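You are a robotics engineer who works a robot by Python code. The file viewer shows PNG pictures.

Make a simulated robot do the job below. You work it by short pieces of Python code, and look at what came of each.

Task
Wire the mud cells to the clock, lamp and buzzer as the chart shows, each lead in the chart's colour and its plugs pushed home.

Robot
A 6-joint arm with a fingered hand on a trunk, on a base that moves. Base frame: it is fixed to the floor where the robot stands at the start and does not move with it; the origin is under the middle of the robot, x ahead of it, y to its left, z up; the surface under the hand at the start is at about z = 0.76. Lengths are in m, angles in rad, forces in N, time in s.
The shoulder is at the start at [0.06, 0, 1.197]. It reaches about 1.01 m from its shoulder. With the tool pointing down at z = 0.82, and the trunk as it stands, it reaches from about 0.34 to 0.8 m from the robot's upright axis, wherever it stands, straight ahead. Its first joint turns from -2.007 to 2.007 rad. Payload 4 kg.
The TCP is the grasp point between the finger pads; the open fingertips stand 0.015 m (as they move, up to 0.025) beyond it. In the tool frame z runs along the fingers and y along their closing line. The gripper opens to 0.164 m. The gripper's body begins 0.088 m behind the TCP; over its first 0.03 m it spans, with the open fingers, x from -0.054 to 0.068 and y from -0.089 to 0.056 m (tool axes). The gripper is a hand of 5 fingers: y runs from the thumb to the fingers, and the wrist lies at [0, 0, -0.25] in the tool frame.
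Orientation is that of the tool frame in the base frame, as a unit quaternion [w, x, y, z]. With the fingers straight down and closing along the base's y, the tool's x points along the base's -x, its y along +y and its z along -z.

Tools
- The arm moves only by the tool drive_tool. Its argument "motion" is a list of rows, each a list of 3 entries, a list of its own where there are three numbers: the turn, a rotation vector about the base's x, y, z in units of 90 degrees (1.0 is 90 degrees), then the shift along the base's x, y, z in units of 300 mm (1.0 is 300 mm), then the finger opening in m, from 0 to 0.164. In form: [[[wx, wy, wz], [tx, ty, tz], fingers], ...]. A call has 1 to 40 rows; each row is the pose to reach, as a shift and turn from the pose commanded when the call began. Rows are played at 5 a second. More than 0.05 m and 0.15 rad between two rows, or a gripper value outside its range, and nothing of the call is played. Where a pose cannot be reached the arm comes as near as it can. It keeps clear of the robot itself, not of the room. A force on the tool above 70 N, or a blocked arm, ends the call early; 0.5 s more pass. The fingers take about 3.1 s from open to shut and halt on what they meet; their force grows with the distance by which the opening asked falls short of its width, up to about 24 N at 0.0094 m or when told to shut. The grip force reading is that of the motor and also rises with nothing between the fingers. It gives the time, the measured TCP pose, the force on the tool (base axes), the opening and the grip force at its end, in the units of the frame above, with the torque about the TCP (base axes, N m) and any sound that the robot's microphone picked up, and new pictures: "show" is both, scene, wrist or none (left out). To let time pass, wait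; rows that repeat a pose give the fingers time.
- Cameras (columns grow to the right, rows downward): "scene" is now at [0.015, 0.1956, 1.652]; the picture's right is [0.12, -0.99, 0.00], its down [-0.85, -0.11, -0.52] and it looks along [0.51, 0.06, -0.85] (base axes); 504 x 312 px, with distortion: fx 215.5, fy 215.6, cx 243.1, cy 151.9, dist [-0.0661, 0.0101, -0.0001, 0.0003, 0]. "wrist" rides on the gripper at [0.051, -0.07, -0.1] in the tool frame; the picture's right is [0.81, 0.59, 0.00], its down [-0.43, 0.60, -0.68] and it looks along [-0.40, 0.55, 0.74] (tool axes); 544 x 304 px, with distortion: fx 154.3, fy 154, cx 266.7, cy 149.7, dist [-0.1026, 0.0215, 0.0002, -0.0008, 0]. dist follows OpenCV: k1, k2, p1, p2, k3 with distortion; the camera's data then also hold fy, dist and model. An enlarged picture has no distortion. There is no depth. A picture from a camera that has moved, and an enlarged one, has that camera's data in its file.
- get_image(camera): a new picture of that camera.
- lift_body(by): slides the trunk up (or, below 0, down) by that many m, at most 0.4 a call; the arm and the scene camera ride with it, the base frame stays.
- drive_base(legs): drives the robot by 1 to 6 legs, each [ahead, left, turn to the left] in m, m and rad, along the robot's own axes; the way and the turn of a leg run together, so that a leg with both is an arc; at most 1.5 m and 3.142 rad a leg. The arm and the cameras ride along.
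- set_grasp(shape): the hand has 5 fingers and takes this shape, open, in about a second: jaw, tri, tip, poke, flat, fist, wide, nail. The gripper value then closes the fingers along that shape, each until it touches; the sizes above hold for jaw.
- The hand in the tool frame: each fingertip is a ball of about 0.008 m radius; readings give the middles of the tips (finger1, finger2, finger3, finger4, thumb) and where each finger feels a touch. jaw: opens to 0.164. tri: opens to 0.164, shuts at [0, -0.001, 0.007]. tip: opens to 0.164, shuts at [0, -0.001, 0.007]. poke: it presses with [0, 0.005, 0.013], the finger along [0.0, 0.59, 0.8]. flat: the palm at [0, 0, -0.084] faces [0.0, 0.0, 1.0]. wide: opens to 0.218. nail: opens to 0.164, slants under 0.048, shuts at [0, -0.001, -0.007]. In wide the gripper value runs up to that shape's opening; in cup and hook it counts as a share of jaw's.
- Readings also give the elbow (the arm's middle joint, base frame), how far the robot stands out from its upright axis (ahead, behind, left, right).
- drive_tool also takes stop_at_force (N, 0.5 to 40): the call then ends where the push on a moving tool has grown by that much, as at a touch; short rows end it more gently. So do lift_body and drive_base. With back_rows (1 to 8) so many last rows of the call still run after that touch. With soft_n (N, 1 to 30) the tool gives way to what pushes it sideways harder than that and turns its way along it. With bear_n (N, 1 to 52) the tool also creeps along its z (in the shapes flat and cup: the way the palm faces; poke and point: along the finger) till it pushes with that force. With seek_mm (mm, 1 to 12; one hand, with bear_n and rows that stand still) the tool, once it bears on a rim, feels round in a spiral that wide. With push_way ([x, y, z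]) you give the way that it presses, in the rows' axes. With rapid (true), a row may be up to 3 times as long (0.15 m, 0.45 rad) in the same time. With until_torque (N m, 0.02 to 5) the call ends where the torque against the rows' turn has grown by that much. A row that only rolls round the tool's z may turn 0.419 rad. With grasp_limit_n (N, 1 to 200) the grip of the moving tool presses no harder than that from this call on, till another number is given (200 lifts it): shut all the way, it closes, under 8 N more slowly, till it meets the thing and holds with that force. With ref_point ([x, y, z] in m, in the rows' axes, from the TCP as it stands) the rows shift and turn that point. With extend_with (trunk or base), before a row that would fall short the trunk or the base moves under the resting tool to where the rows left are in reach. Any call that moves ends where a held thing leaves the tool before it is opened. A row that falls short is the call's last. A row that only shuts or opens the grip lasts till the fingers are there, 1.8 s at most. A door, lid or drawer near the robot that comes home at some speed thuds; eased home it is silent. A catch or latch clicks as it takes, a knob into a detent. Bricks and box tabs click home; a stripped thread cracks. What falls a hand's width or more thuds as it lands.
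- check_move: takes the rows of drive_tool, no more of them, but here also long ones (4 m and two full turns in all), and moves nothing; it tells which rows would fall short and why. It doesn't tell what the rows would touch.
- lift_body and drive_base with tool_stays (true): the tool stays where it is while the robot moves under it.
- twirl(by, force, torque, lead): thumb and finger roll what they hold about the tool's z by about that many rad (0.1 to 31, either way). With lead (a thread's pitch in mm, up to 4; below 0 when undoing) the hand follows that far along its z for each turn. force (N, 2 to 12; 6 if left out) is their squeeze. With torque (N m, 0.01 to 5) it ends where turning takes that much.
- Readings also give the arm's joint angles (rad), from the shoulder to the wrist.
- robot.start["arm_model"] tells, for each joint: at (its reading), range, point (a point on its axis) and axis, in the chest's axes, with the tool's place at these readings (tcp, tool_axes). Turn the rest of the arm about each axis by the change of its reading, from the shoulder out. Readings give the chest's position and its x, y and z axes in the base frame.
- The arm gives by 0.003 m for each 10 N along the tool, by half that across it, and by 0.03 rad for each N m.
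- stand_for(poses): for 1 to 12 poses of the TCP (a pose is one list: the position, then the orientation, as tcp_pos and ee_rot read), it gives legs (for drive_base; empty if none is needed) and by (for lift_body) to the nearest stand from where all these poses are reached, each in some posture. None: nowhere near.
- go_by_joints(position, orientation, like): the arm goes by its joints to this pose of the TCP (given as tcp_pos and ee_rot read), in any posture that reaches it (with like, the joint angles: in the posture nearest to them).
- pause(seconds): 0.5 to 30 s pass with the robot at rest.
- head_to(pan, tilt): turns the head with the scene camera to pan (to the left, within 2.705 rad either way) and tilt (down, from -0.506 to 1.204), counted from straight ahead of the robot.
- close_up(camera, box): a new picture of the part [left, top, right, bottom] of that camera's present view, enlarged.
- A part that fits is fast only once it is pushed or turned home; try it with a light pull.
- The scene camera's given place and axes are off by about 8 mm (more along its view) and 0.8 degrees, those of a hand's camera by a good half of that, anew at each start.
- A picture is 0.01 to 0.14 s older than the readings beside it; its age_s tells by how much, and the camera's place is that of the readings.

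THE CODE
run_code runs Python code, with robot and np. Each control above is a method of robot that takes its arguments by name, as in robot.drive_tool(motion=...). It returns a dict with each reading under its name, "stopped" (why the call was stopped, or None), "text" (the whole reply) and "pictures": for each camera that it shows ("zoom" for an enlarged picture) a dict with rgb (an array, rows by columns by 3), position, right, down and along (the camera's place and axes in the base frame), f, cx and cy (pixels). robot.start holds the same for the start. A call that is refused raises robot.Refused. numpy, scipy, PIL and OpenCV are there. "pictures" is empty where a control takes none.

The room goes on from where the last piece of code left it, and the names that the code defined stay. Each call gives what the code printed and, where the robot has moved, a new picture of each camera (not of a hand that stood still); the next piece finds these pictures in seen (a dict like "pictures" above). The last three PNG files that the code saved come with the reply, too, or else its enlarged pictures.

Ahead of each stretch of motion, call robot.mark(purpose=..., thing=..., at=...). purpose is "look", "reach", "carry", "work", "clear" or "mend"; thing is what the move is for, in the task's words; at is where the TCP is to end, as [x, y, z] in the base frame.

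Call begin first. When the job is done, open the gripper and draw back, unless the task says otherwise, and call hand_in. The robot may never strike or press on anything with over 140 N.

Request:
begin()

```text
The code runs in /workdir/runs/start0.
clock: 0.0
tcp_pos: [0.5131, -0.0833, 1.0298]
ee_rot: [-0.001, 0.0, 1.0, -0.001]
force: [0.0, -0.5, -0.5]
torque: [0.0, 0.0, 0.01]
finger_gap: 0.1639
finger_force: 0.0
shape: jaw
fingertips: [[0.0844, -0.0282, 0.0063], [0.0522, 0.0731, 0.0072], [-0.0526, 0.0737, 0.0076], [-0.0845, -0.0278, 0.0068], [0.0003, -0.0904, 0.0075]]
joint angles: [0.183, 0.279, 0.0, 2.033, 0.0, 0.829, -1.754]
elbow: [0.1927, -0.0245, 1.5239]
trunk travel left (down, up): [-0.725, 0.265]
robot x, y, heading: [-0.0027, 0.0026, -0.003]
stands out: [0.609, 0.308, 0.308, 0.308]
chest position: [0.0003, 0.0006, 1.1969]
chest axes: [[1.0, 0.0, -0.0012], [0.0, 1.0, -0.0006], [0.0012, 0.0006, 1.0]]
head pan, tilt: [0.126, 1.025]
at 0 s; pictures: scene, wrist
```

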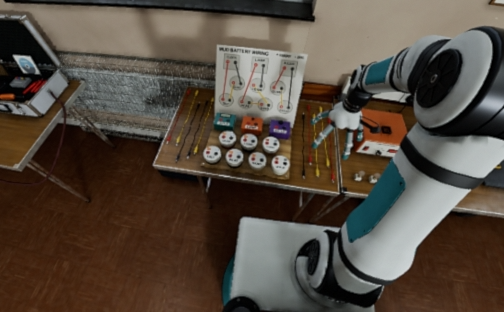

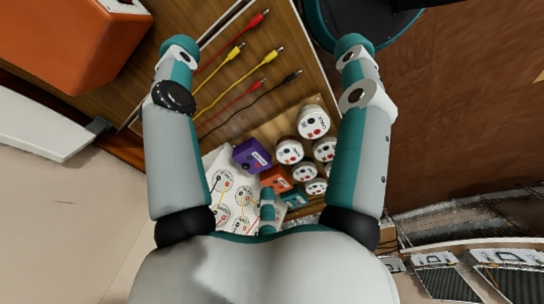

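```python
import cv2, json
from PIL import Image
print(robot.start.keys())
print(robot.start['arm_model'])
def save(p,name,s=1):
    im=Image.fromarray(p['rgb'] if isinstance(p,dict) else p)
    if s!=1: im=im.resize((int(im.width*s),int(im.height*s)),Image.LANCZOS)
    im.save(name)
def cam(p): return {k:v for k,v in p.items() if k!='rgb'}
print(cam(robot.start['pictures']['scene']))
print(cam(robot.start['pictures']['wrist']))
z1=robot.close_up(camera='scene',box=[205,38,315,118])['pictures']['zoom']
z2=robot.close_up(camera='scene',box=[195,105,305,185])['pictures']['zoom']
z3=robot.close_up(camera='scene',box=[145,70,355,200])['pictures']['zoom']
print(cam(z1),z1['rgb'].shape)
save(z1,'a.png');save(z2,'b.png');save(z3,'c.png')
```

```text
dict_keys(['stopped', 'text', 'clock', 'tcp_pos', 'ee_rot', 'force', 'torque', 'finger_gap', 'finger_force', 'shape', 'fingertips', 'joint angles', 'elbow', 'trunk travel left (down, up)', 'robot x, y, heading', 'stands out', 'chest position', 'chest axes', 'head pan, tilt', 'pictures', 'arm_model'])
{'at': [0.18361, 0.2789, 0.0, 2.03313, -0.00017, 0.82955, -1.7544], 'range': [[-1.95477, 1.95477], [-0.31416, 2.70526], [0.0, 0.0], [0.03491, 2.56563], [-2.86234, 2.86234], [-1.41372, 1.41372], [-3.00197, 3.00197]], 'point': [[0.0587, -0.0006, -0.0996], [0.0586, -0.0007, 0.0004], [0.0871, -0.0061, 0.1022], [0.1905, -0.0254, 0.3289], [0.3102, -0.0476, 0.2705], [0.5098, -0.0846, 0.0851], [0.5099, -0.0845, 0.0151]], 'axis': [[0.0012, 0.0006, -1.0], [0.1826, 0.9832, 0.0008], [0.0, 0.0, 0.0], [0.1826, 0.9832, 0.0008], [0.726, -0.1343, -0.6745], [0.1826, 0.9832, 0.0007], [0.001, 0.0005, -1.0]], 'slides': [False, False, False, False, False, False, False], 'tcp': [0.5101, -0.0844, -0.165], 'tool_axes': [[-1.0, 0.0, -0.001], [0.0, 1.0, 0.0005],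 [0.001, 0.0005, -1.0]]}
{'position': array([0.015 , 0.1956, 1.652 ]), 'right': array([ 1.245e-01, -9.922e-01,  4.000e-04]), 'down': array([-0.8481, -0.1067, -0.5189]), 'along': array([ 0.5149,  0.0643, -0.8548]), 'f': 215.5, 'cx': 243.1, 'cy': 151.9, 'fy': 215.6, 'dist': array([-0.0661,  0.0101, -0.0001,  0.0003,  0.    ]), 'model': 'radial', 'age_s': 0.037}
{'position': array([ 0.4612, -0.1521,  1.1304]), 'right': array([-8.088e-01,  5.880e-01,  5.000e-04]), 'down': array([0.4331, 0.595 , 0.6771]), 'along': array([ 0.3978,  0.5479, -0.7359]), 'f': 154.3, 'cx': 266.7, 'cy': 149.7, 'fy': 154.0, 'dist': array([-0.1026,  0.0215,  0.0002, -0.0008,  0.    ]), 'model': 'radial', 'age_s': 0.023}
{'position': array([0.015 , 0.1956, 1.652 ]), 'right': array([ 1.245e-01, -9.922e-01,  4.000e-04]), 'down': array([-0.8481, -0.1067, -0.5189]), 'along': array([ 0.5149,  0.0643, -0.8548]), 'f': 813.6, 'cx': 186.3, 'cy': 440.7, 'age_s': 0.037} (313, 504, 3)
at 0 s; pictures: a.png, b.png, c.png
```

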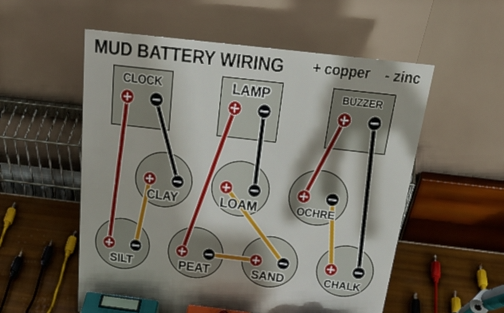

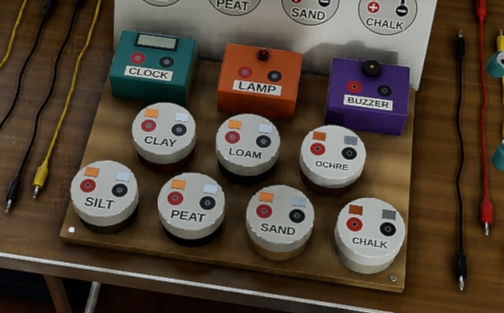

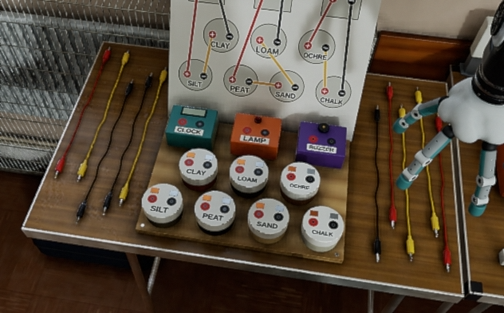

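```python
def zoom(box,camera='scene'):
    return robot.close_up(camera=camera,box=list(box))['pictures']['zoom']
zl=zoom([145,80,235,170]); zr=zoom([290,95,350,190]); zc=zoom([215,50,305,115])
for z in (zl,zr,zc): print(z['rgb'].shape,cam(z))
save(zl,'a.png',2);save(zr,'b.png',2);save(zc,'c.png',2)
```

```text
(313, 504, 3) {'position': array([0.015 , 0.1956, 1.652 ]), 'right': array([ 1.245e-01, -9.922e-01,  4.000e-04]), 'down': array([-0.8481, -0.1067, -0.5189]), 'along': array([ 0.5149,  0.0643, -0.8548]), 'f': 733.9, 'cx': 436.3, 'cy': 250.0, 'age_s': 0.037}
(313, 504, 3) {'position': array([0.015 , 0.1956, 1.652 ]), 'right': array([ 1.245e-01, -9.922e-01,  4.000e-04]), 'down': array([-0.8481, -0.1067, -0.5189]), 'along': array([ 0.5149,  0.0643, -0.8548]), 'f': 696.0, 'cx': -0.1, 'cy': 187.3, 'age_s': 0.037}
(313, 504, 3) {'position': array([0.015 , 0.1956, 1.652 ]), 'right': array([ 1.245e-01, -9.922e-01,  4.000e-04]), 'down': array([-0.8481, -0.1067, -0.5189]), 'along': array([ 0.5149,  0.0643, -0.8548]), 'f': 1007.7, 'cx': 171.0, 'cy': 485.5, 'age_s': 0.037}
at 0 s; pictures: a.png, b.png, c.png
```

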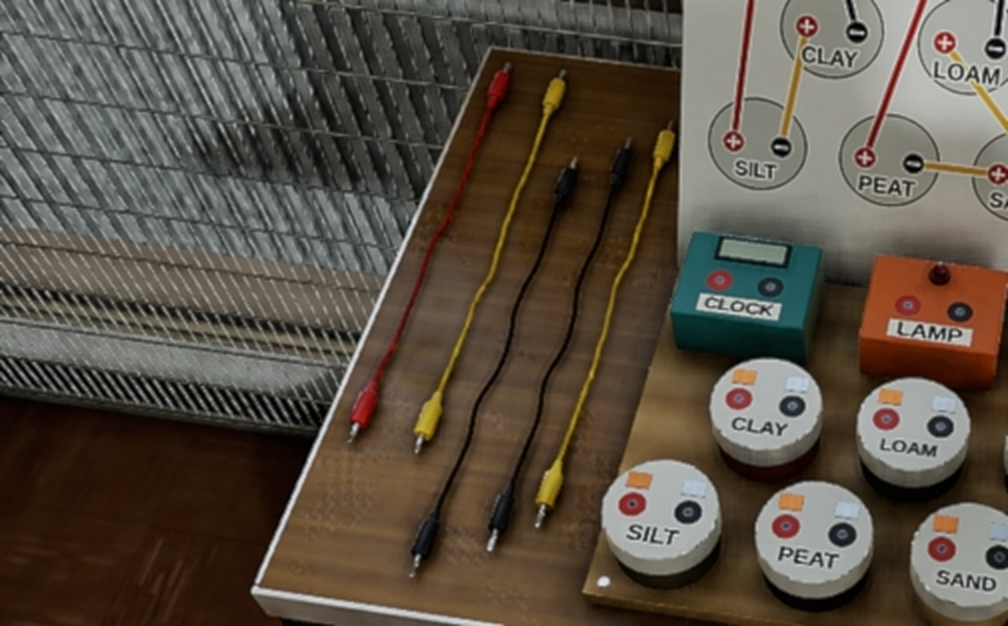

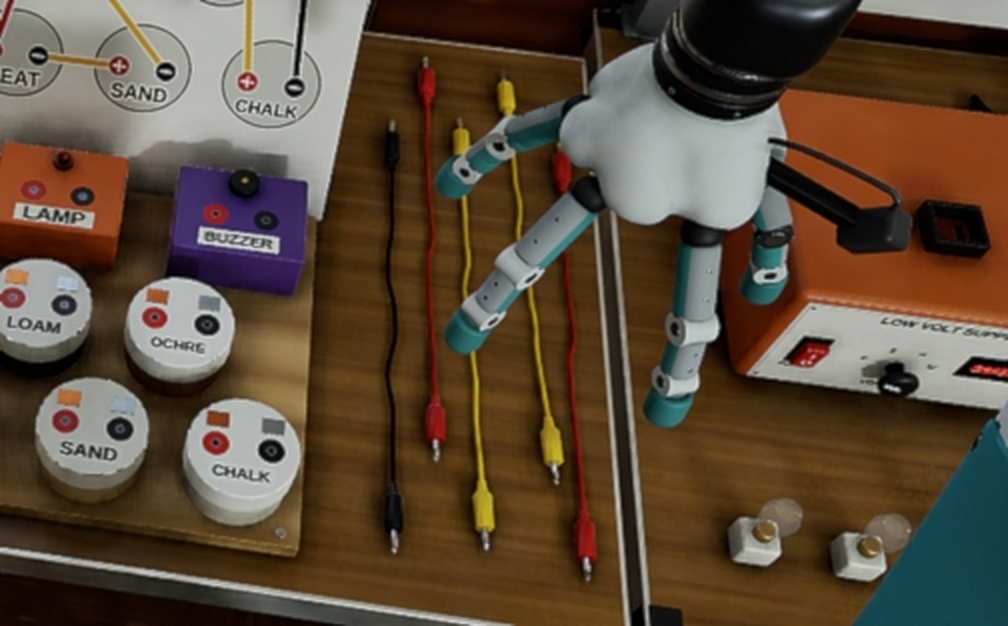

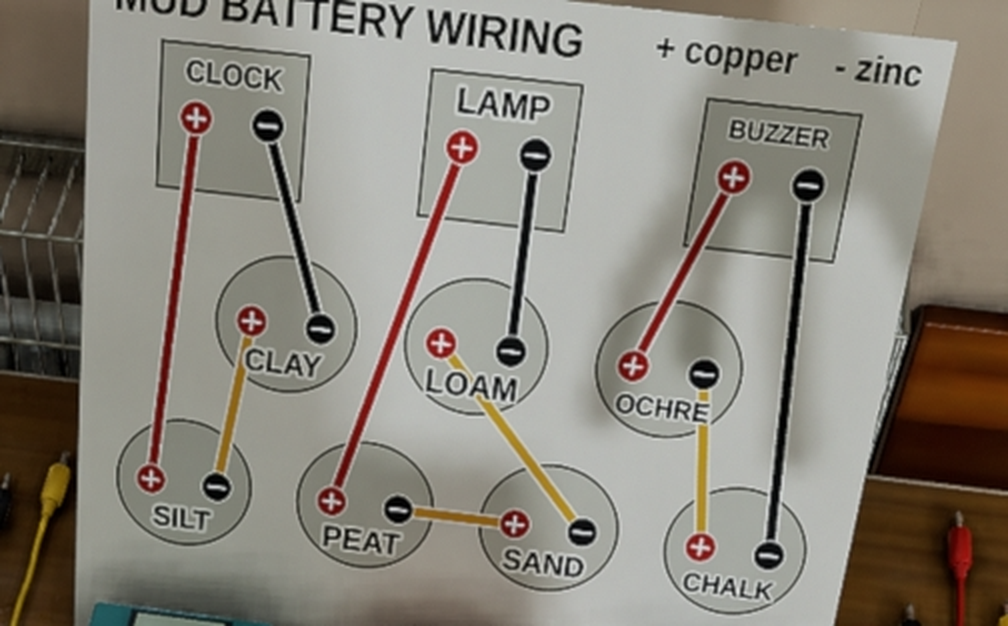

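```python
import time
from scipy.spatial.transform import Rotation as Rot
from scipy.optimize import least_squares
np.set_printoptions(precision=4,suppress=True,linewidth=160)
def mosaic(box,camera='scene',mag=6):
    """stitch enlarged pictures (no distortion) into one pinhole picture"""
    W,H=(504,312) if camera=='scene' else (544,304)
    f0=215.5 if camera=='scene' else 154.3
    l,t,r,b=box; tw,th=W/mag*0.92,H/mag*0.92
    nx=max(1,int(np.ceil((r-l)/(tw*0.9)))); ny=max(1,int(np.ceil((b-t)/(th*0.9))))
    tiles=[]
    for j in range(ny):
        for i in range(nx):
            cx=l+(i+.5)*(r-l)/nx; cy=t+(j+.5)*(b-t)/ny
            cx=np.clip(cx,tw/2,W-tw/2); cy=np.clip(cy,th/2,H-th/2)
            tiles.append(zoom([cx-tw/2,cy-th/2,cx+tw/2,cy+th/2],camera))
    F=f0*mag
    ex=[(-z['cx']/z['f']*F,-z['cy']/z['f']*F,(z['rgb'].shape[1]-1-z['cx'])/z['f']*F,(z['rgb'].shape[0]-1-z['cy'])/z['f']*F) for z in tiles]
    ex=np.array(ex); x0,y0=np.floor(ex[:,:2].min(0)); x1,y1=np.ceil(ex[:,2:].max(0))
    w,h=int(x1-x0),int(y1-y0); acc=np.zeros((h,w,3),np.float32); wt=np.zeros((h,w),np.float32)
    for z in tiles:
        s=F/z['f']; M=np.array([[s,0,-z['cx']*s-x0],[0,s,-z['cy']*s-y0]])
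        hh,ww=z['rgb'].shape[:2]
        m=np.minimum.outer(np.minimum(np.arange(hh),np.arange(hh)[::-1]),np.minimum(np.arange(ww),np.arange(ww)[::-1])).astype(np.float32)
        m=np.clip(m-1,0,20)
        mm=cv2.warpAffine(m,M,(w,h)); acc+=cv2.warpAffine(z['rgb'].astype(np.float32),M,(w,h),flags=cv2.INTER_CUBIC)*mm[...,None]; wt+=mm
    out=dict(tiles[0]); out['rgb']=np.clip(acc/np.maximum(wt,1e-6)[...,None],0,255).astype(np.uint8); out['f']=F; out['cx']=-x0; out['cy']=-y0
    return out
t=time.time()
S0=mosaic([148,78,345,192]); print(S0['rgb'].shape,time.time()-t,cam(S0))
W0=mosaic([190,0,345,240],'wrist',4); print(W0['rgb'].shape,time.time()-t,cam(W0))
save(S0,'a.png');save(W0,'b.png')
```

```text
(762, 1284, 3) 9.076857805252075 {'position': array([0.015 , 0.1956, 1.652 ]), 'right': array([ 0.1245, -0.9922,  0.0004]), 'down': array([-0.8481, -0.1067, -0.5189]), 'along': array([ 0.5149,  0.0643, -0.8548]), 'f': 1293.0, 'cx': np.float64(621.0), 'cy': np.float64(485.0), 'age_s': 0.037}
(1093, 969, 3) 17.491171836853027 {'position': array([ 0.4612, -0.1521,  1.1304]), 'right': array([-0.8088,  0.588 ,  0.0005]), 'down': array([0.4331, 0.595 , 0.6771]), 'along': array([ 0.3978,  0.5479, -0.7359]), 'f': 617.2, 'cx': np.float64(479.0), 'cy': np.float64(679.0), 'age_s': 0.023}
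at 0 s; pictures: a.png, b.png
```

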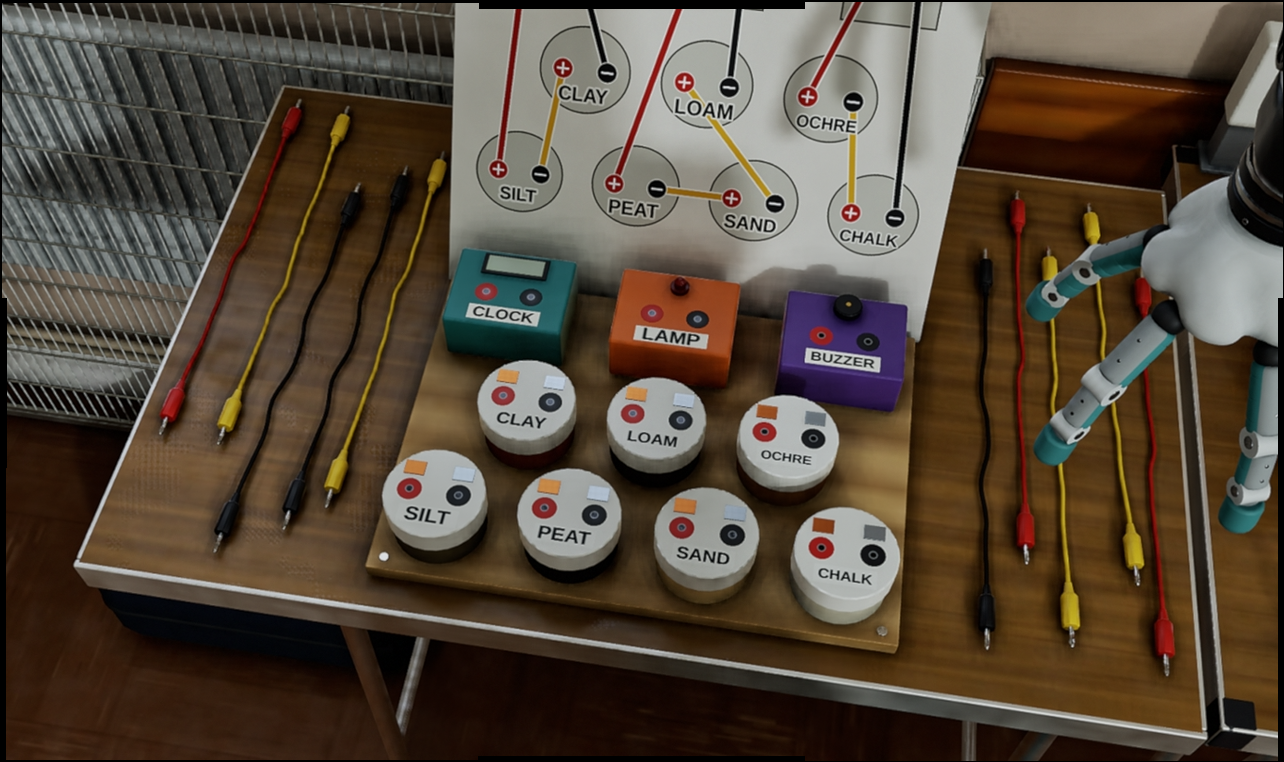

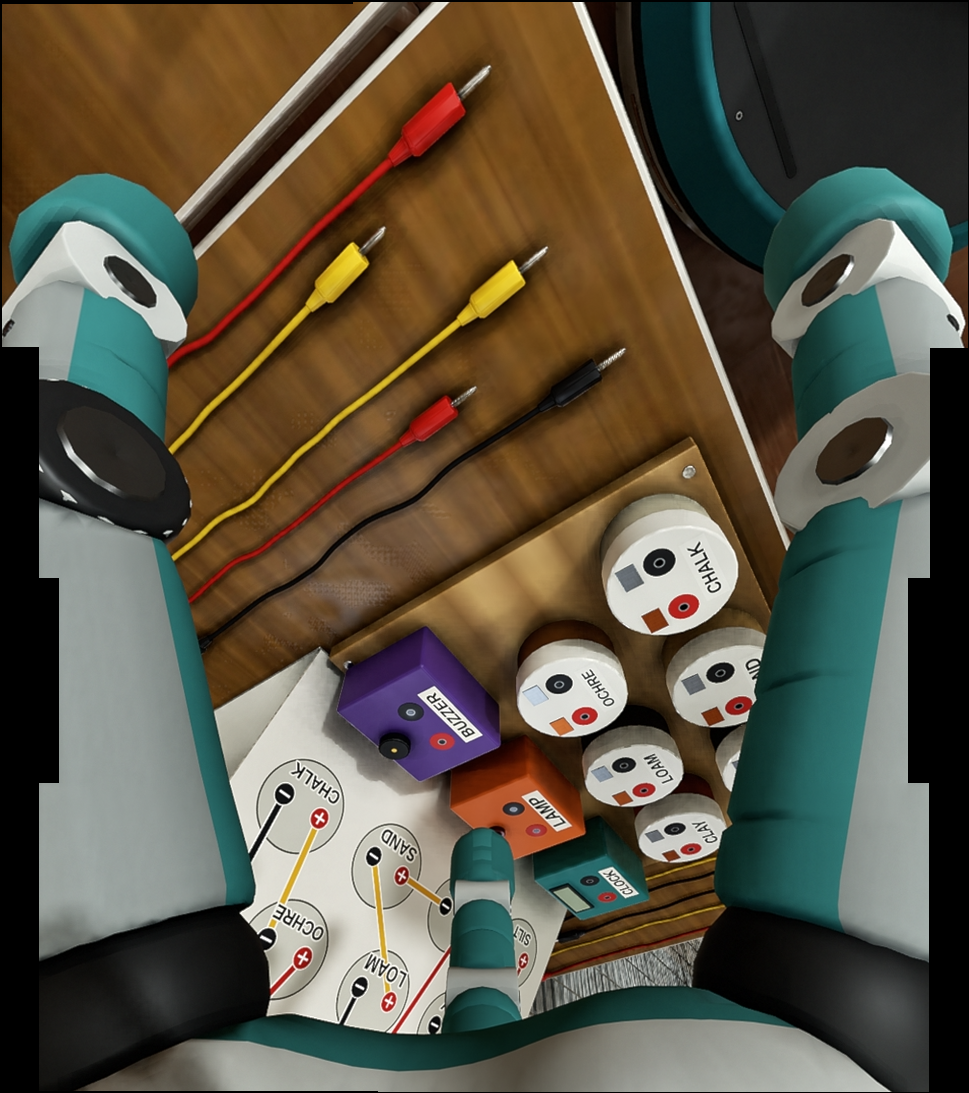

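```python
def ray(p,u,v):
    d=np.array(p['along'])+np.array(p['right'])*(u-p['cx'])/p['f']+np.array(p['down'])*(v-p['cy'])/p['f']
    return np.array(p['position']),d/np.linalg.norm(d)
def onz(p,u,v,z):
    o,d=ray(p,u,v); return o+d*(z-o[2])/d[2]
def proj(p,X):
    X=np.asarray(X,float)-p['position']; z=X@p['along']
    return np.stack([p['cx']+p['f']*(X@p['right'])/z,p['cy']+p['f']*(X@p['down'])/z],-1)
def tri(rays):
    A=np.zeros((3,3));b=np.zeros(3)
    for o,d in rays:
        M=np.eye(3)-np.outer(d,d);A+=M;b+=M@o
    X=np.linalg.solve(A,b)
    return X,[np.linalg.norm(np.cross(X-o,d)) for o,d in rays]
pairs={'CHALK+':((821,547),(683,607)),'CHALK-':((873,555),(659,562)),'OCHRE+':((764,431),(584,716)),'OCHRE-':((813,438),(559,684)),
'BUZZER+':((821,335),(442,741)),'BUZZER-':((868,341),(410,711)),'SAND+':((681,527),(738,706)),'SAND-':((732,534),(720,672)),
'LOAM+':((632,413),(643,790)),'LOAM-':((681,420),(624,765)),'LAMP+':((652,313),(536,830)),'LAMP-':((698,319),(513,809)),
'CLAY+':((503,395),(691,849)),'CLAY-':((550,402),(674,828)),'CLOCK+':((486,291),(607,897)),'CLOCK-':((531,297),(589,881)),
'tipR5':((1167,675),(490,67)),'tipY4':((1138,585),(384,228)),'tipY3':((1072,647),(547,248)),'tipR2':((1026,564),(476,388)),'tipK1':((987,648),(625,349)),'screw':((882,631),(688,471))}
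for k,(a,b) in pairs.items():
    X,e=tri([ray(S0,*a),ray(W0,*b)]); print(k,X,np.round(e,4))
for n,uv in dict(tl=(285,87),bl=(75,565),br=(1205,735),tr=(1163,190)).items(): print(n,onz(S0,*uv,0.76))
z=zoom([235,5,280,60],'wrist'); save(z,'a.png',2)
z=zoom([270,95,330,135],'wrist'); save(z,'b.png',2)
```

```text
CHALK+ [0.4892 0.107  0.8134] [0.0036 0.0036]
CHALK- [0.4877 0.0687 0.8124] [0.0035 0.0035]
OCHRE+ [0.5868 0.1552 0.8148] [0.0042 0.0042]
OCHRE- [0.5851 0.117  0.8146] [0.0041 0.0041]
BUZZER+ [0.6862 0.1148 0.816 ] [0.0045 0.0045]
BUZZER- [0.6855 0.0764 0.8151] [0.0044 0.0044]
SAND+ [0.4925 0.211  0.8152] [0.0037 0.0037]
SAND- [0.4911 0.1728 0.8144] [0.0033 0.0033]
LOAM+ [0.5901 0.259  0.8162] [0.0043 0.0043]
LOAM- [0.5878 0.2203 0.8168] [0.0043 0.0043]
LAMP+ [0.6907 0.254  0.8177] [0.0047 0.0047]
LAMP- [0.6893 0.2159 0.8178] [0.0049 0.0049]
CLAY+ [0.5926 0.3618 0.8187] [0.0042 0.0042]
CLAY- [0.592  0.3243 0.8168] [0.0043 0.0043]
CLOCK+ [0.6951 0.3934 0.8195] [0.0047 0.0047]
CLOCK- [0.6941 0.3554 0.8192] [0.005 0.005]
tipR5 [ 0.4472 -0.1627  0.7465] [0.0024 0.0024]
tipY4 [ 0.5231 -0.1473  0.7457] [0.0033 0.0033]
tipY3 [ 0.461  -0.0921  0.7492] [0.003 0.003]
tipR2 [ 0.5288 -0.0596  0.7515] [0.004 0.004]
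tipK1 [ 0.4504 -0.0274  0.7531] [0.0029 0.0029]
screw [0.4502 0.0533 0.7638] [0.0034 0.0034]
tl [0.9691 0.6511 0.76  ]
bl [0.4271 0.6749 0.76  ]
br [ 0.3953 -0.1822  0.76  ]
tr [ 0.9365 -0.2009  0.76  ]
at 0 s; pictures: a.png, b.png
```

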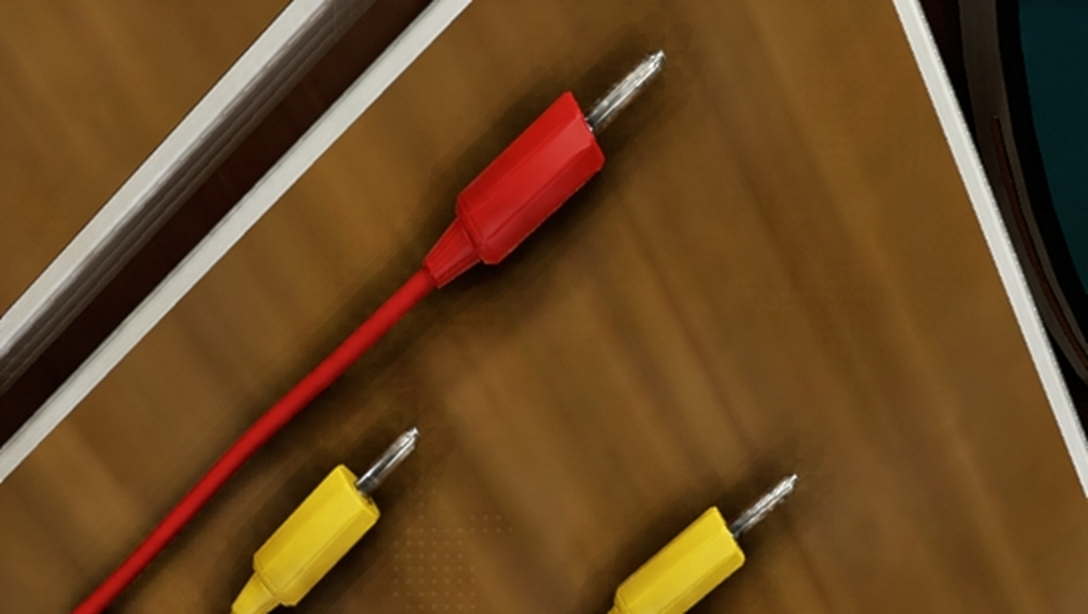

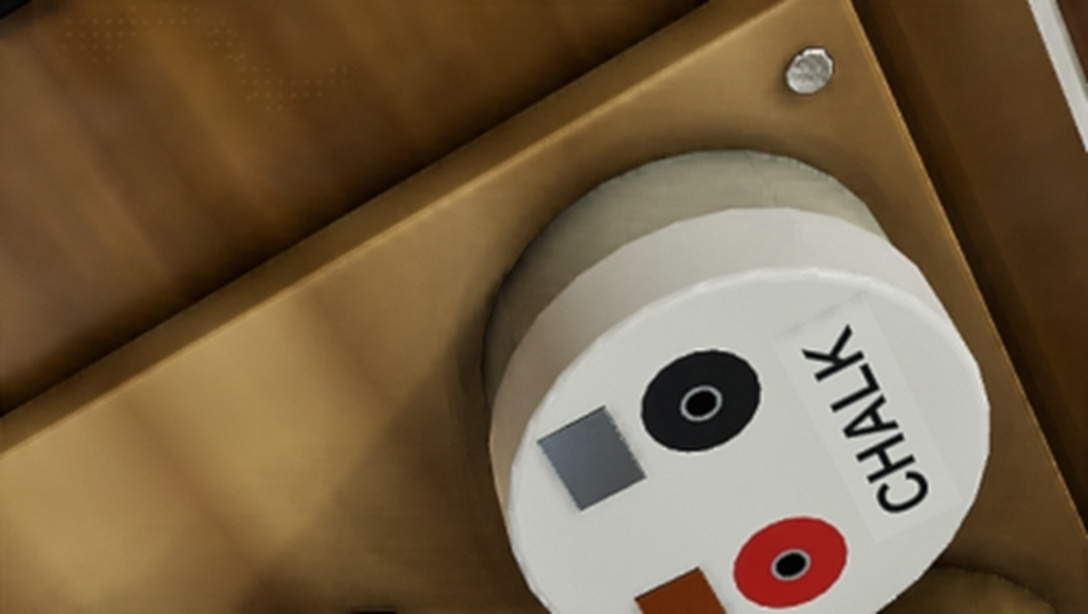

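```python
H0=mosaic([305,60,400,170]); save(H0,'a.png',1.5)
w=robot.get_image(camera='wrist'); print(w.keys()); save(w['pictures']['wrist'],'b.png',2)
print(cam(H0))
def Rq(q): return Rot.from_quat([q[1],q[2],q[3],q[0]])
def qR(R):
    q=R.as_quat(); return [float(q[3]),float(q[0]),float(q[1]),float(q[2])]
st=robot.start
tips=np.array(st['tcp_pos'])+Rq(st['ee_rot']).apply(np.array(st['fingertips']))
print(tips); print(proj(H0,tips)*1.5); print(proj(S0,tips)); print(proj(W0,tips))
print([m for m in dir(robot) if not m.startswith('_')])
```

```text
dict_keys(['stopped', 'text', 'taken', 'pictures'])
{'position': array([0.015 , 0.1956, 1.652 ]), 'right': array([ 0.1245, -0.9922,  0.0004]), 'down': array([-0.8481, -0.1067, -0.5189]), 'along': array([ 0.5149,  0.0643, -0.8548]), 'f': 1293.0, 'cx': np.float64(-281.0), 'cy': np.float64(618.0), 'age_s': 0.037}
[[ 0.4287 -0.1115  1.0237]
 [ 0.4609 -0.0102  1.0226]
 [ 0.5657 -0.0096  1.0219]
 [ 0.5976 -0.1111  1.0229]
 [ 0.5128 -0.1737  1.0225]]
[[523.8568 948.0657]
 [245.5766 850.9579]
 [230.4729 643.5877]
 [471.413  607.1125]
 [656.0095 785.7959]]
[[1251.2378  499.0438]
 [1065.7177  434.3052]
 [1055.6486  296.0584]
 [1216.2753  271.7417]
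 [1339.3397  390.8639]]
[[831.2151 242.0649]
 [807.8164 723.2964]
 [476.5849 854.1485]
 [137.3355 721.2152]
 [ 97.2706 233.4778]]
['Refused', 'start']
at 0 s; pictures: a.png, b.png
```

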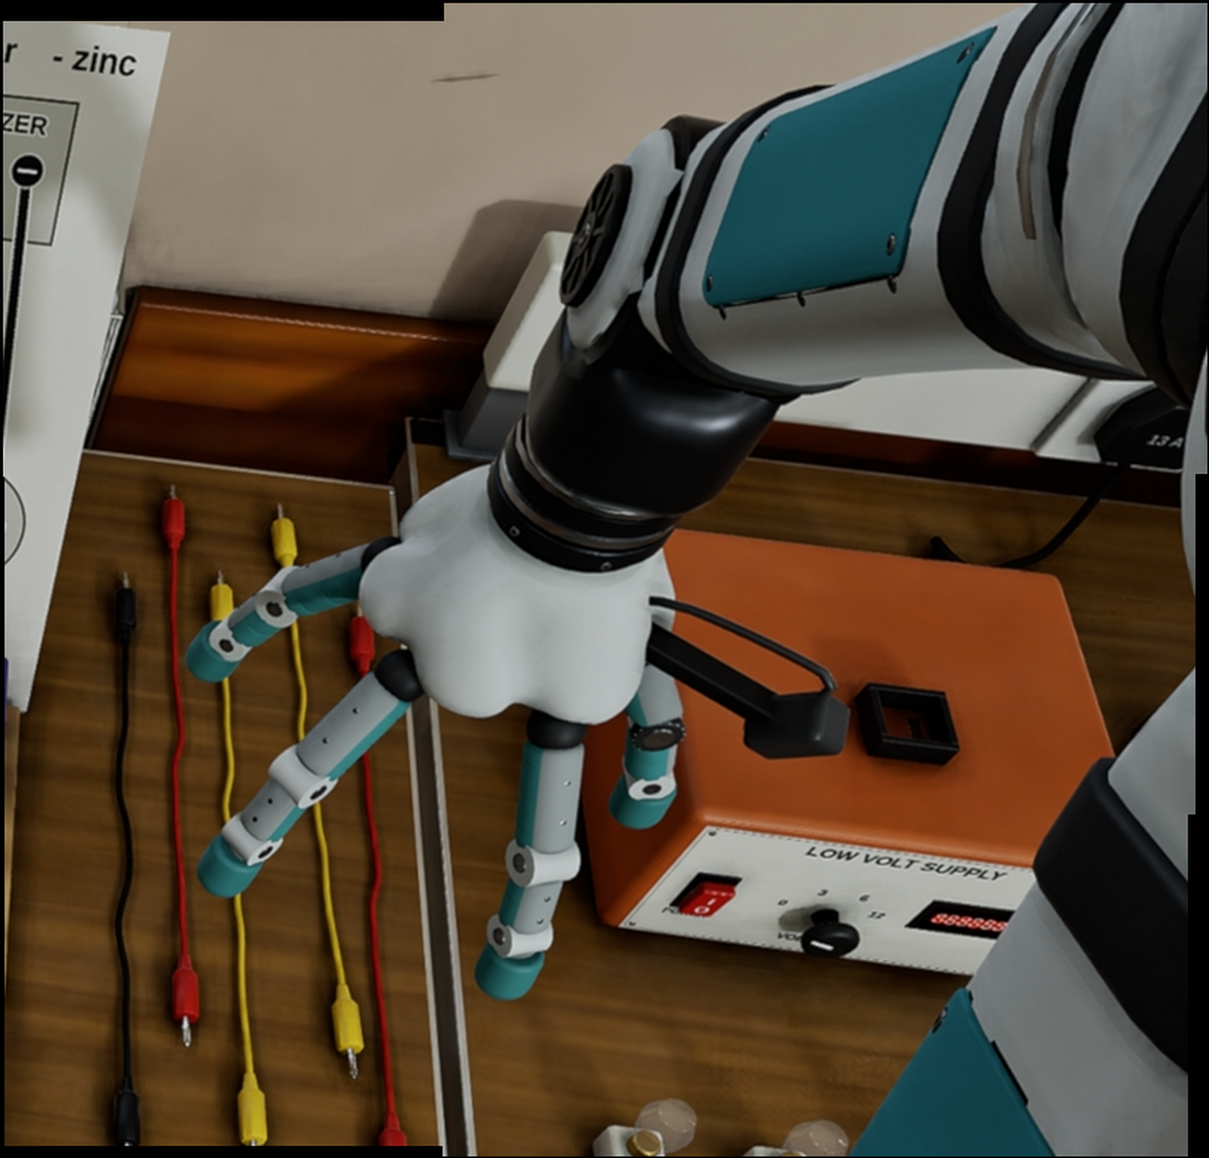

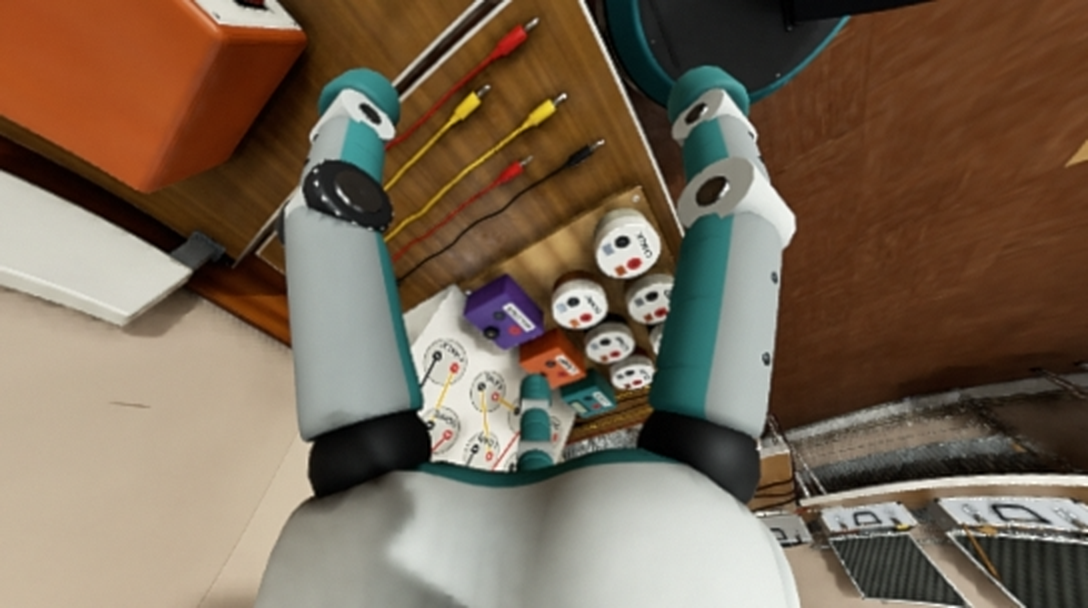

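```python
robot.mark(purpose='reach',thing='plug of the black lead',at=[0.48,-0.03,0.77])
r=robot.set_grasp(shape='nail'); print(r['text'])
H1=mosaic([305,85,385,170]); save(H1,'a.png',1.5)
```

```text
clock: 0.9
tcp_pos: [0.5133, -0.0828, 1.0298]
ee_rot: [-0.002, 0.0, 1.0, -0.001]
force: [-0.2, 0.1, 0.8]
torque: [0.0, 0.01, 0.01]
finger_gap: 0.1639
finger_force: 0.0
shape: nail
fingertips: [[0.1108, -0.0361, -0.0099], [0.0522, 0.0731, 0.0072], [-0.0526, 0.0737, 0.0076], [-0.1106, -0.036, -0.0096], [0.0003, -0.0904, 0.0075]]
joint angles: [0.182, 0.279, 0.0, 2.032, -0.002, 0.831, -1.752]
elbow: [0.1923, -0.0246, 1.5252]
trunk travel left (down, up): [-0.725, 0.265]
robot x, y, heading: [-0.0027, 0.0026, -0.003]
stands out: [0.637, 0.308, 0.308, 0.308]
chest position: [0.0004, 0.0006, 1.1969]
chest axes: [[1.0, 0.0, -0.0012], [0.0, 1.0, -0.0006], [0.0012, 0.0006, 1.0]]
head pan, tilt: [0.126, 1.025]
at 1 s; pictures: scene, wrist, a.png
```

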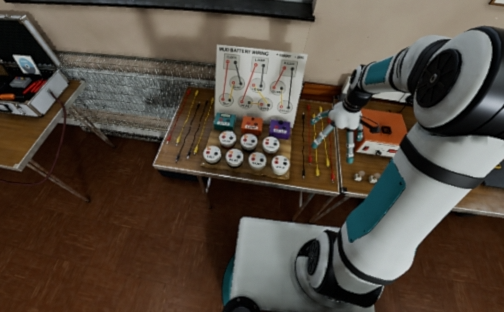

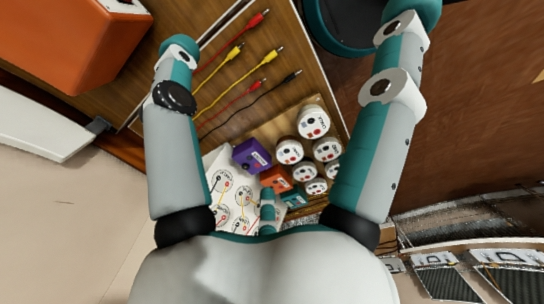

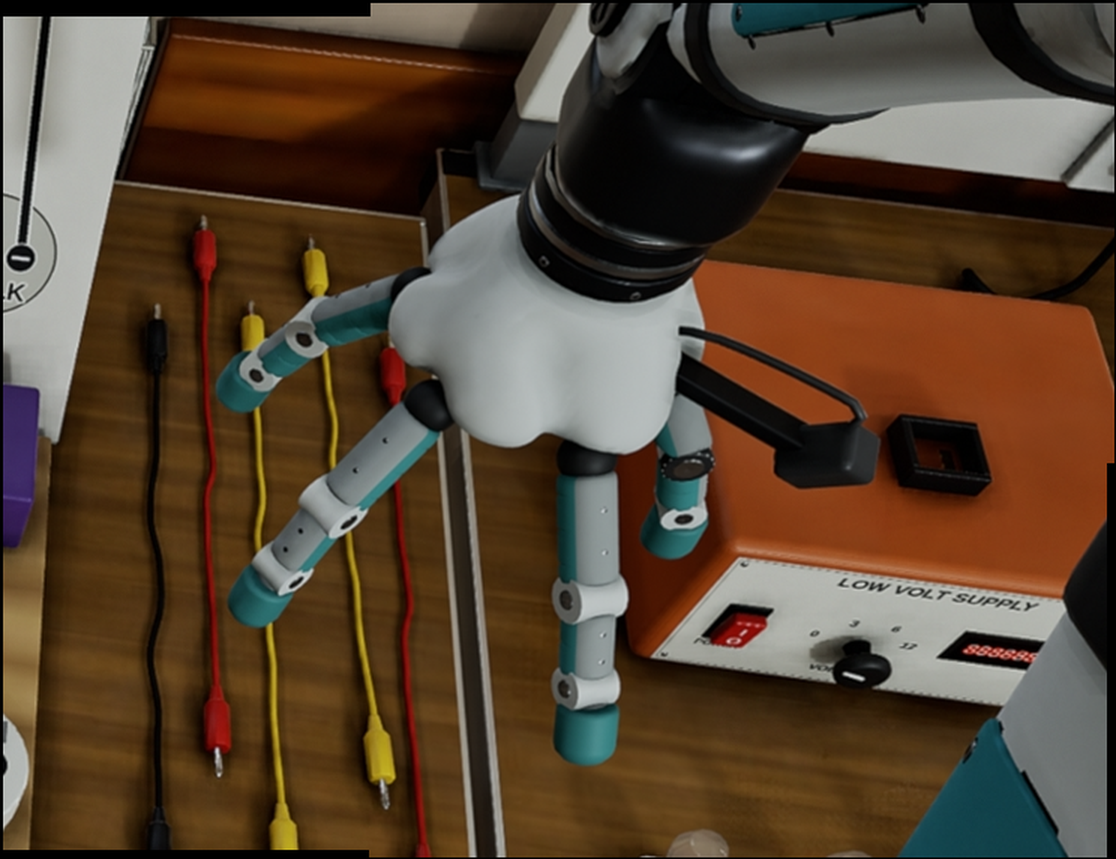

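```python
def rectify(p,c,half,res,z=None,ex=(0,-1,0),ey=(-1,0,0)):
    """top view round c: picture right = -y, down = -x"""
    hx,hy=(half,half) if np.isscalar(half) else half
    nx=int(2*hx/res)+1; ny=int(2*hy/res)+1
    a,b=np.meshgrid((np.arange(nx)-(nx-1)/2)*res,(np.arange(ny)-(ny-1)/2)*res)
    X=np.asarray(c,float)+a[...,None]*np.array(ex)+b[...,None]*np.array(ey)
    uv=proj(p,X).astype(np.float32)
    return cv2.remap(p['rgb'],uv[...,0],uv[...,1],cv2.INTER_CUBIC),X
def sock_px(p,uv0,z=0.82):
    """centre of the coloured disc round a socket, as a pixel of p"""
    c=onz(p,*uv0,z)
    for it in range(2):
        im,X=rectify(p,c,0.016,0.0002); g=im.astype(np.float32); n=g.shape[0]; m=(n-1)/2
        ang=np.linspace(0,2*np.pi,72,endpoint=False); rr=np.arange(0.0068,0.0125,0.0001)/0.0002
        u=(m+np.outer(np.cos(ang),rr)).astype(np.float32); v=(m+np.outer(np.sin(ang),rr)).astype(np.float32)
        pr=cv2.remap(cv2.GaussianBlur(g,(0,0),1.5),u,v,cv2.INTER_LINEAR)
        d=np.linalg.norm(np.gradient(pr,axis=1),axis=2); k=d.argmax(1); R=rr[k]
        f=least_squares(lambda x:x[0]+x[1]*np.cos(ang)+x[2]*np.sin(ang)-R,[np.median(R),0,0],loss='cauchy',f_scale=1.0)
        c=c+np.array([-f.x[2],-f.x[1],0])*0.0002
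    return proj(p,c),f.x[0]*0.0002,float(np.mean(np.abs(f.fun)<2))
s0={k:v[0] for k,v in pairs.items() if k[-1] in '+-'}; s0.update({'PEAT+':(544,507),'PEAT-':(594,515),'SILT+':(409,488),'SILT-':(458,495)})
obsS={};obsW={}
for k,uv in s0.items():
    q,R,ok=sock_px(S0,uv); obsS[k]=q; s=f'{k} {q} R {R:.4f} {ok:.2f}'
    if k in pairs and k!='SAND+':
        q,R,ok=sock_px(W0,pairs[k][1]); obsW[k]=q; s+=f' | {q} R {R:.4f} {ok:.2f}'
    print(s)
def adj(p,x):
    """camera moved by x (shift, turn) in its own axes"""
    A=np.stack([p['right'],p['down'],p['along']],1); U,_,Vt=np.linalg.svd(A); A=U@Vt
    B=A@Rot.from_rotvec(x[3:6]).as_matrix(); o=dict(p); o['position']=np.array(p['position'])+A@x[:3]
    o['right'],o['down'],o['along']=B.T; return o
names=list(s0); tipn=[k for k in pairs if k.startswith('tip')]
def res(x):
    S=adj(S0,x[:6]);W=adj(W0,x[6:12]);zs,zt=x[12:14]; r=[]
    for k in obsW: r+=list((proj(W,onz(S,*obsS[k],zs))-obsW[k])/0.5)
    for k in tipn: r+=list((proj(W,onz(S,*pairs[k][0],zt))-pairs[k][1])/2)
    r+=list(x[:3]/[.005,.005,.008])+list(x[3:6]/.009)+list(x[6:9]/.003)+list(x[9:12]/.005)
    for i,uv in ((0,(1243,510)),(1,(1053,446)),(2,(1044,303))): r+=list((proj(S,tips[i])-uv)/3)
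    return np.array(r)
f=least_squares(res,np.r_[np.zeros(12),0.82,0.76]); print(f.x,np.round(f.fun,1))
xs,xw=f.x[:6],f.x[6:12]; zs,zt=f.x[12:14]
print(np.sqrt(np.diag(np.linalg.inv(f.jac.T@f.jac))))
S=adj(S0,xs); SOCK={k:onz(S,*obsS[k],zs) for k in names}
for k in names: print(k,SOCK[k])
im,X=rectify(S,[0.68,0.24,zt],(0.46,0.3),0.0007); save(im,'a.png')
im,X=rectify(adj(W0,xw),[0.51,-0.10,zt],(0.09,0.08),0.0002); save(im,'b.png')
```

```text
CHALK+ [820.8716 547.4297] R 0.0092 1.00 | [683.1438 606.1942] R 0.0093 1.00
CHALK- [872.6181 554.8649] R 0.0091 1.00 | [658.7495 562.1104] R 0.0092 1.00
OCHRE+ [764.0239 431.4667] R 0.0091 1.00 | [584.2453 715.748 ] R 0.0093 1.00
OCHRE- [812.7977 438.2335] R 0.0091 1.00 | [558.6698 683.7371] R 0.0092 1.00
BUZZER+ [820.8428 335.2742] R 0.0093 0.97 | [441.7035 741.0783] R 0.0094 0.97
BUZZER- [867.5352 341.5671] R 0.0093 1.00 | [410.396  711.4712] R 0.0095 1.00
SAND+ [681.1728 527.305 ] R 0.0092 1.00
SAND- [731.9212 534.5866] R 0.0092 1.00 | [719.8113 672.3267] R 0.0092 1.00
LOAM+ [632.2472 413.2507] R 0.0092 1.00 | [643.4202 789.7151] R 0.0093 1.00
LOAM- [680.1887 419.8727] R 0.0092 1.00 | [623.4676 764.7186] R 0.0093 1.00
LAMP+ [651.5757 313.0474] R 0.0094 1.00 | [535.8967 829.9816] R 0.0096 0.94
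LAMP- [697.0794 318.9447] R 0.0092 1.00 | [513.1725 808.4038] R 0.0094 0.97
CLAY+ [502.6654 395.2487] R 0.0092 0.99 | [690.4182 848.5906] R 0.0093 0.97
CLAY- [549.7783 401.8046] R 0.0092 1.00 | [674.4037 828.5641] R 0.0093 0.96
CLOCK+ [485.7999 291.1539] R 0.0093 0.99 | [606.7705 896.6549] R 0.0093 0.64
CLOCK- [530.5051 296.966 ] R 0.0093 1.00 | [589.3131 880.33  ] R 0.0094 0.96
PEAT+ [543.9256 507.4599] R 0.0092 1.00
PEAT- [593.8218 514.6551] R 0.0091 1.00
SILT+ [408.8831 487.9826] R 0.0092 1.00
SILT- [457.9817 495.0599] R 0.0092 1.00
[ 0.0057  0.001   0.0043  0.008   0.0022 -0.0032 -0.0005 -0.0005 -0.0013  0.008  -0.0051  0.0003  0.8186  0.7635] [-0.1  0.2 -0.4  0.1  0.4  0.1  0.4  0.1 -0.1  0.1  0.1  0.1 -0.1  0.1  0.2 -0.1  0.1 -0.   0.1 -0.1 -0.2  0.2 -0.  -0.2  0.1 -0.2 -0.2 -0.  -0.3 -0.2 -0.1
 -0.6  0.4 -0.3  0.4 -0.3  0.2 -0.5 -0.6  0.2  1.1  0.2  0.5  0.9  0.2 -0.4 -0.2 -0.2 -0.4  1.6 -1.   0.1 -0.6 -0.1  0.7 -0.6  0.6  0.9]
[0.0035 0.0022 0.0059 0.0023 0.004  0.0035 0.0024 0.0018 0.0019 0.0021 0.0035 0.0031 0.0039 0.0045]
CHALK+ [0.4914 0.0994 0.8186]
CHALK- [0.4901 0.0617 0.8186]
OCHRE+ [0.5885 0.1478 0.8186]
OCHRE- [0.5871 0.11   0.8186]
BUZZER+ [0.6887 0.1084 0.8186]
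BUZZER- [0.6871 0.0706 0.8186]
SAND+ [0.4952 0.2027 0.8186]
SAND- [0.4938 0.165  0.8186]
LOAM+ [0.5924 0.251  0.8186]
LOAM- [0.591  0.2133 0.8186]
LAMP+ [0.6939 0.2475 0.8186]
LAMP- [0.6926 0.2098 0.8186]
CLAY+ [0.5964 0.3543 0.8186]
CLAY- [0.5949 0.3166 0.8186]
CLOCK+ [0.6993 0.3867 0.8186]
CLOCK- [0.6979 0.3488 0.8186]
PEAT+ [0.499  0.306  0.8186]
PEAT- [0.4976 0.2682 0.8186]
SILT+ [0.5028 0.4094 0.8186]
SILT- [0.5014 0.3715 0.8186]
at 1 s; pictures: a.png, b.png
```

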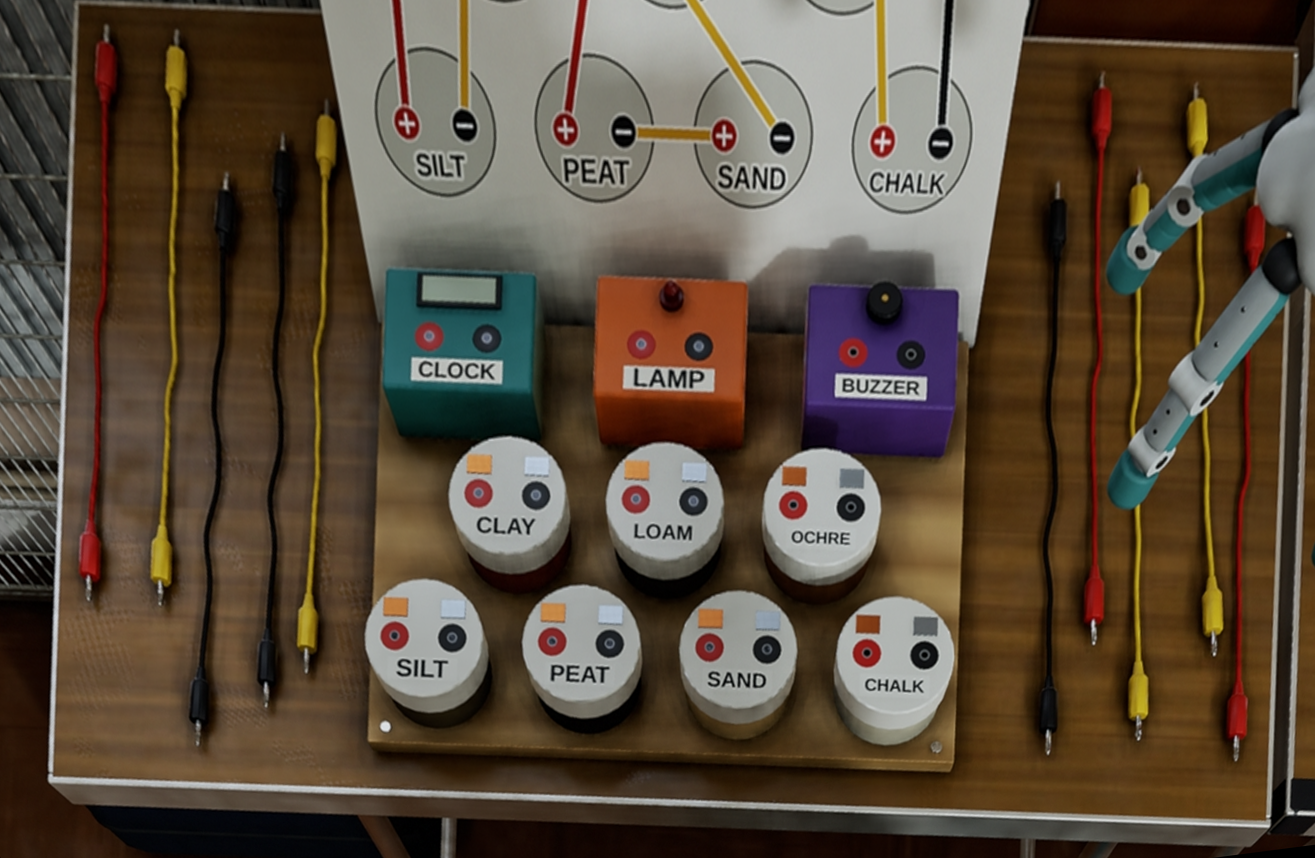

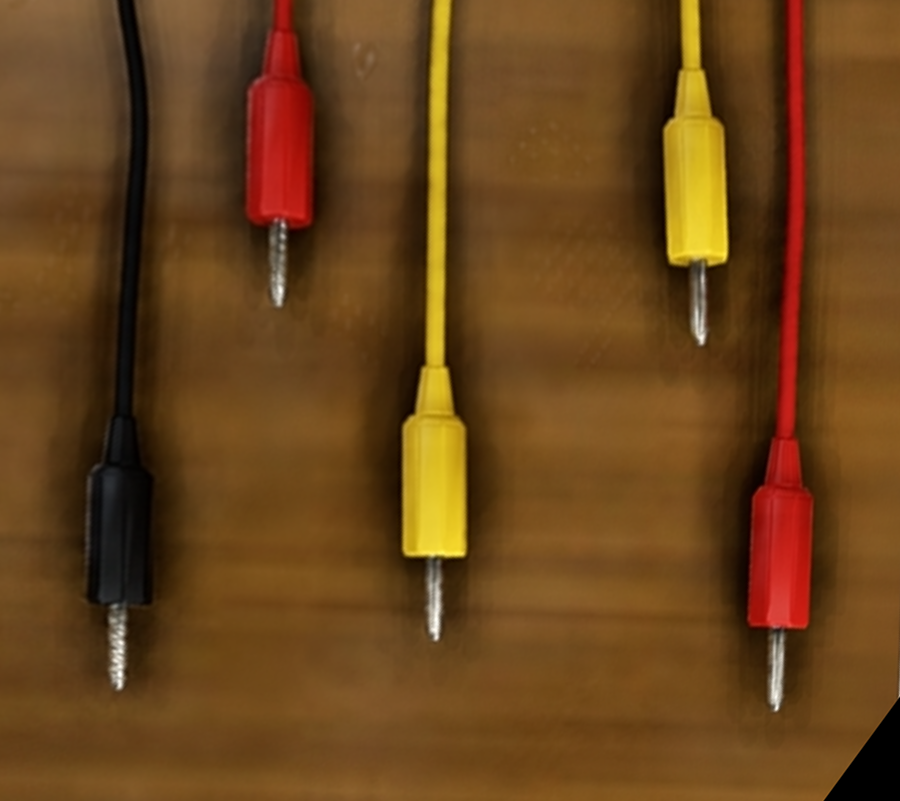

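```python
W=adj(W0,xw)
for a,b in (((851,212),(319,817)),((808,96),(304,957)),((732,198),(402,875)),((685,82),(388,1000)),((895,218),(284,793)),((499,169),(523,959)),((848,305),(395,747)),((882,631),(688,471)),((908,305),(338,711)),((788,291),(424,781)),((903,381),(428,627)),((781,366),(499,712)),((895,652),(692,438))):
    X,e=tri([ray(S,*a),ray(W,*b)]); print(a,X,np.round(e,4))
# finger joints from the start pictures
Rt=Rq(st['ee_rot']); pt=np.array(st['tcp_pos']); Hs=adj(H0,xs)
def onplane(p,uv,az,off=0):
    o,d=ray(p,*uv); o=Rt.inv().apply(o-pt); d=Rt.inv().apply(d)
    n=np.array([-np.sin(az),np.cos(az),0]); e=np.array([np.cos(az),np.sin(az),0])
    X=o+d*(off-o@n)/(d@n); return np.round([X@e,X[2]],4)
for nm,az,pts in (('f3',126,[(380,557),(274,600),(227,637),(212,655)]),('f2',54,[(400,675),(301,777),(250,843),(225,872)])):
    print(nm,[onplane(Hs,np.array(q)/1.5,np.radians(az)) for q in pts])
for off in (0.008,0.010):
    print('thumb',[onplane(W,q,np.radians(-90),off) for q in ((128,281),(108,452))],'f1',[onplane(W,q,np.radians(-18),-off) for q in ((828,279),(855,449))])
AM=st['arm_model']; JI=[0,1,3,4,5,6]
AX=np.array(AM['axis'])[JI]; AX/=np.linalg.norm(AX,axis=1)[:,None]; PT=np.array(AM['point'])[JI]; Q0=np.array(AM['at'])[JI]; RNG=np.array(AM['range'])[JI]
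def fk(q,full=False):
    R=np.eye(3);t=np.zeros(3);P=[]
    for i in range(6):
        P.append(R@PT[i]+t)
        Ri=Rot.from_rotvec(AX[i]*(q[i]-Q0[i])).as_matrix(); t=t+R@(PT[i]-Ri@PT[i]); R=R@Ri
    p=R@np.array(AM['tcp'])+t; Rt=R@np.array(AM['tool_axes']).T
    return (p,Rt,P) if full else (p,Rt)
print(fk(Q0)[0]+st['chest position'],st['tcp_pos'])
print(np.linalg.norm(PT[2]-PT[1]),np.linalg.norm(PT[4]-PT[2]))
```

```text
(851, 212) [0.7947 0.0928 0.8521] [0.0004 0.0004]
(808, 96) [0.8392 0.141  0.9306] [0.0007 0.0007]
(732, 198) [0.7969 0.1923 0.8532] [0.0002 0.0002]
(685, 82) [0.8445 0.2403 0.9294] [0.0003 0.0003]
(895, 218) [0.7928 0.0563 0.8524] [0.0001 0.0001]
(499, 169) [0.8054 0.3919 0.8522] [0.0004 0.0004]
(848, 305) [0.7174 0.0884 0.8246] [0.0007 0.0007]
(882, 631) [0.4527 0.046  0.7721] [0.0001 0.0001]
(908, 305) [0.728  0.0388 0.8202] [0.0004 0.0004]
(788, 291) [0.7308 0.1377 0.8187] [0.0008 0.0008]
(903, 381) [0.6518 0.0364 0.7991] [0.0116 0.0116]
(781, 366) [0.6607 0.1357 0.7937] [0.0095 0.0095]
(895, 652) [0.4422 0.0342 0.7611] [0.0002 0.0002]
f3 [array([ 0.0496, -0.0831]), array([ 0.0786, -0.0369]), array([ 0.0899, -0.0055]), array([0.0926, 0.0081])]
f2 [array([ 0.0481, -0.0848]), array([ 0.0753, -0.0421]), array([ 0.0856, -0.0064]), array([0.0921, 0.0089])]
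thumb [array([ 0.0842, -0.011 ]), array([ 0.0724, -0.0406])] f1 [array([ 0.0844, -0.0126]), array([ 0.0735, -0.0424])]
thumb [array([ 0.0836, -0.015 ]), array([ 0.0723, -0.0433])] f1 [array([ 0.0838, -0.0167]), array([ 0.0734, -0.0452])]
[ 0.5104 -0.0838  1.0319] [0.5131, -0.0833, 1.0298]
0.35485201140757255 0.40607335544209255
at 1 s; pictures: none, as the robot has not moved
```

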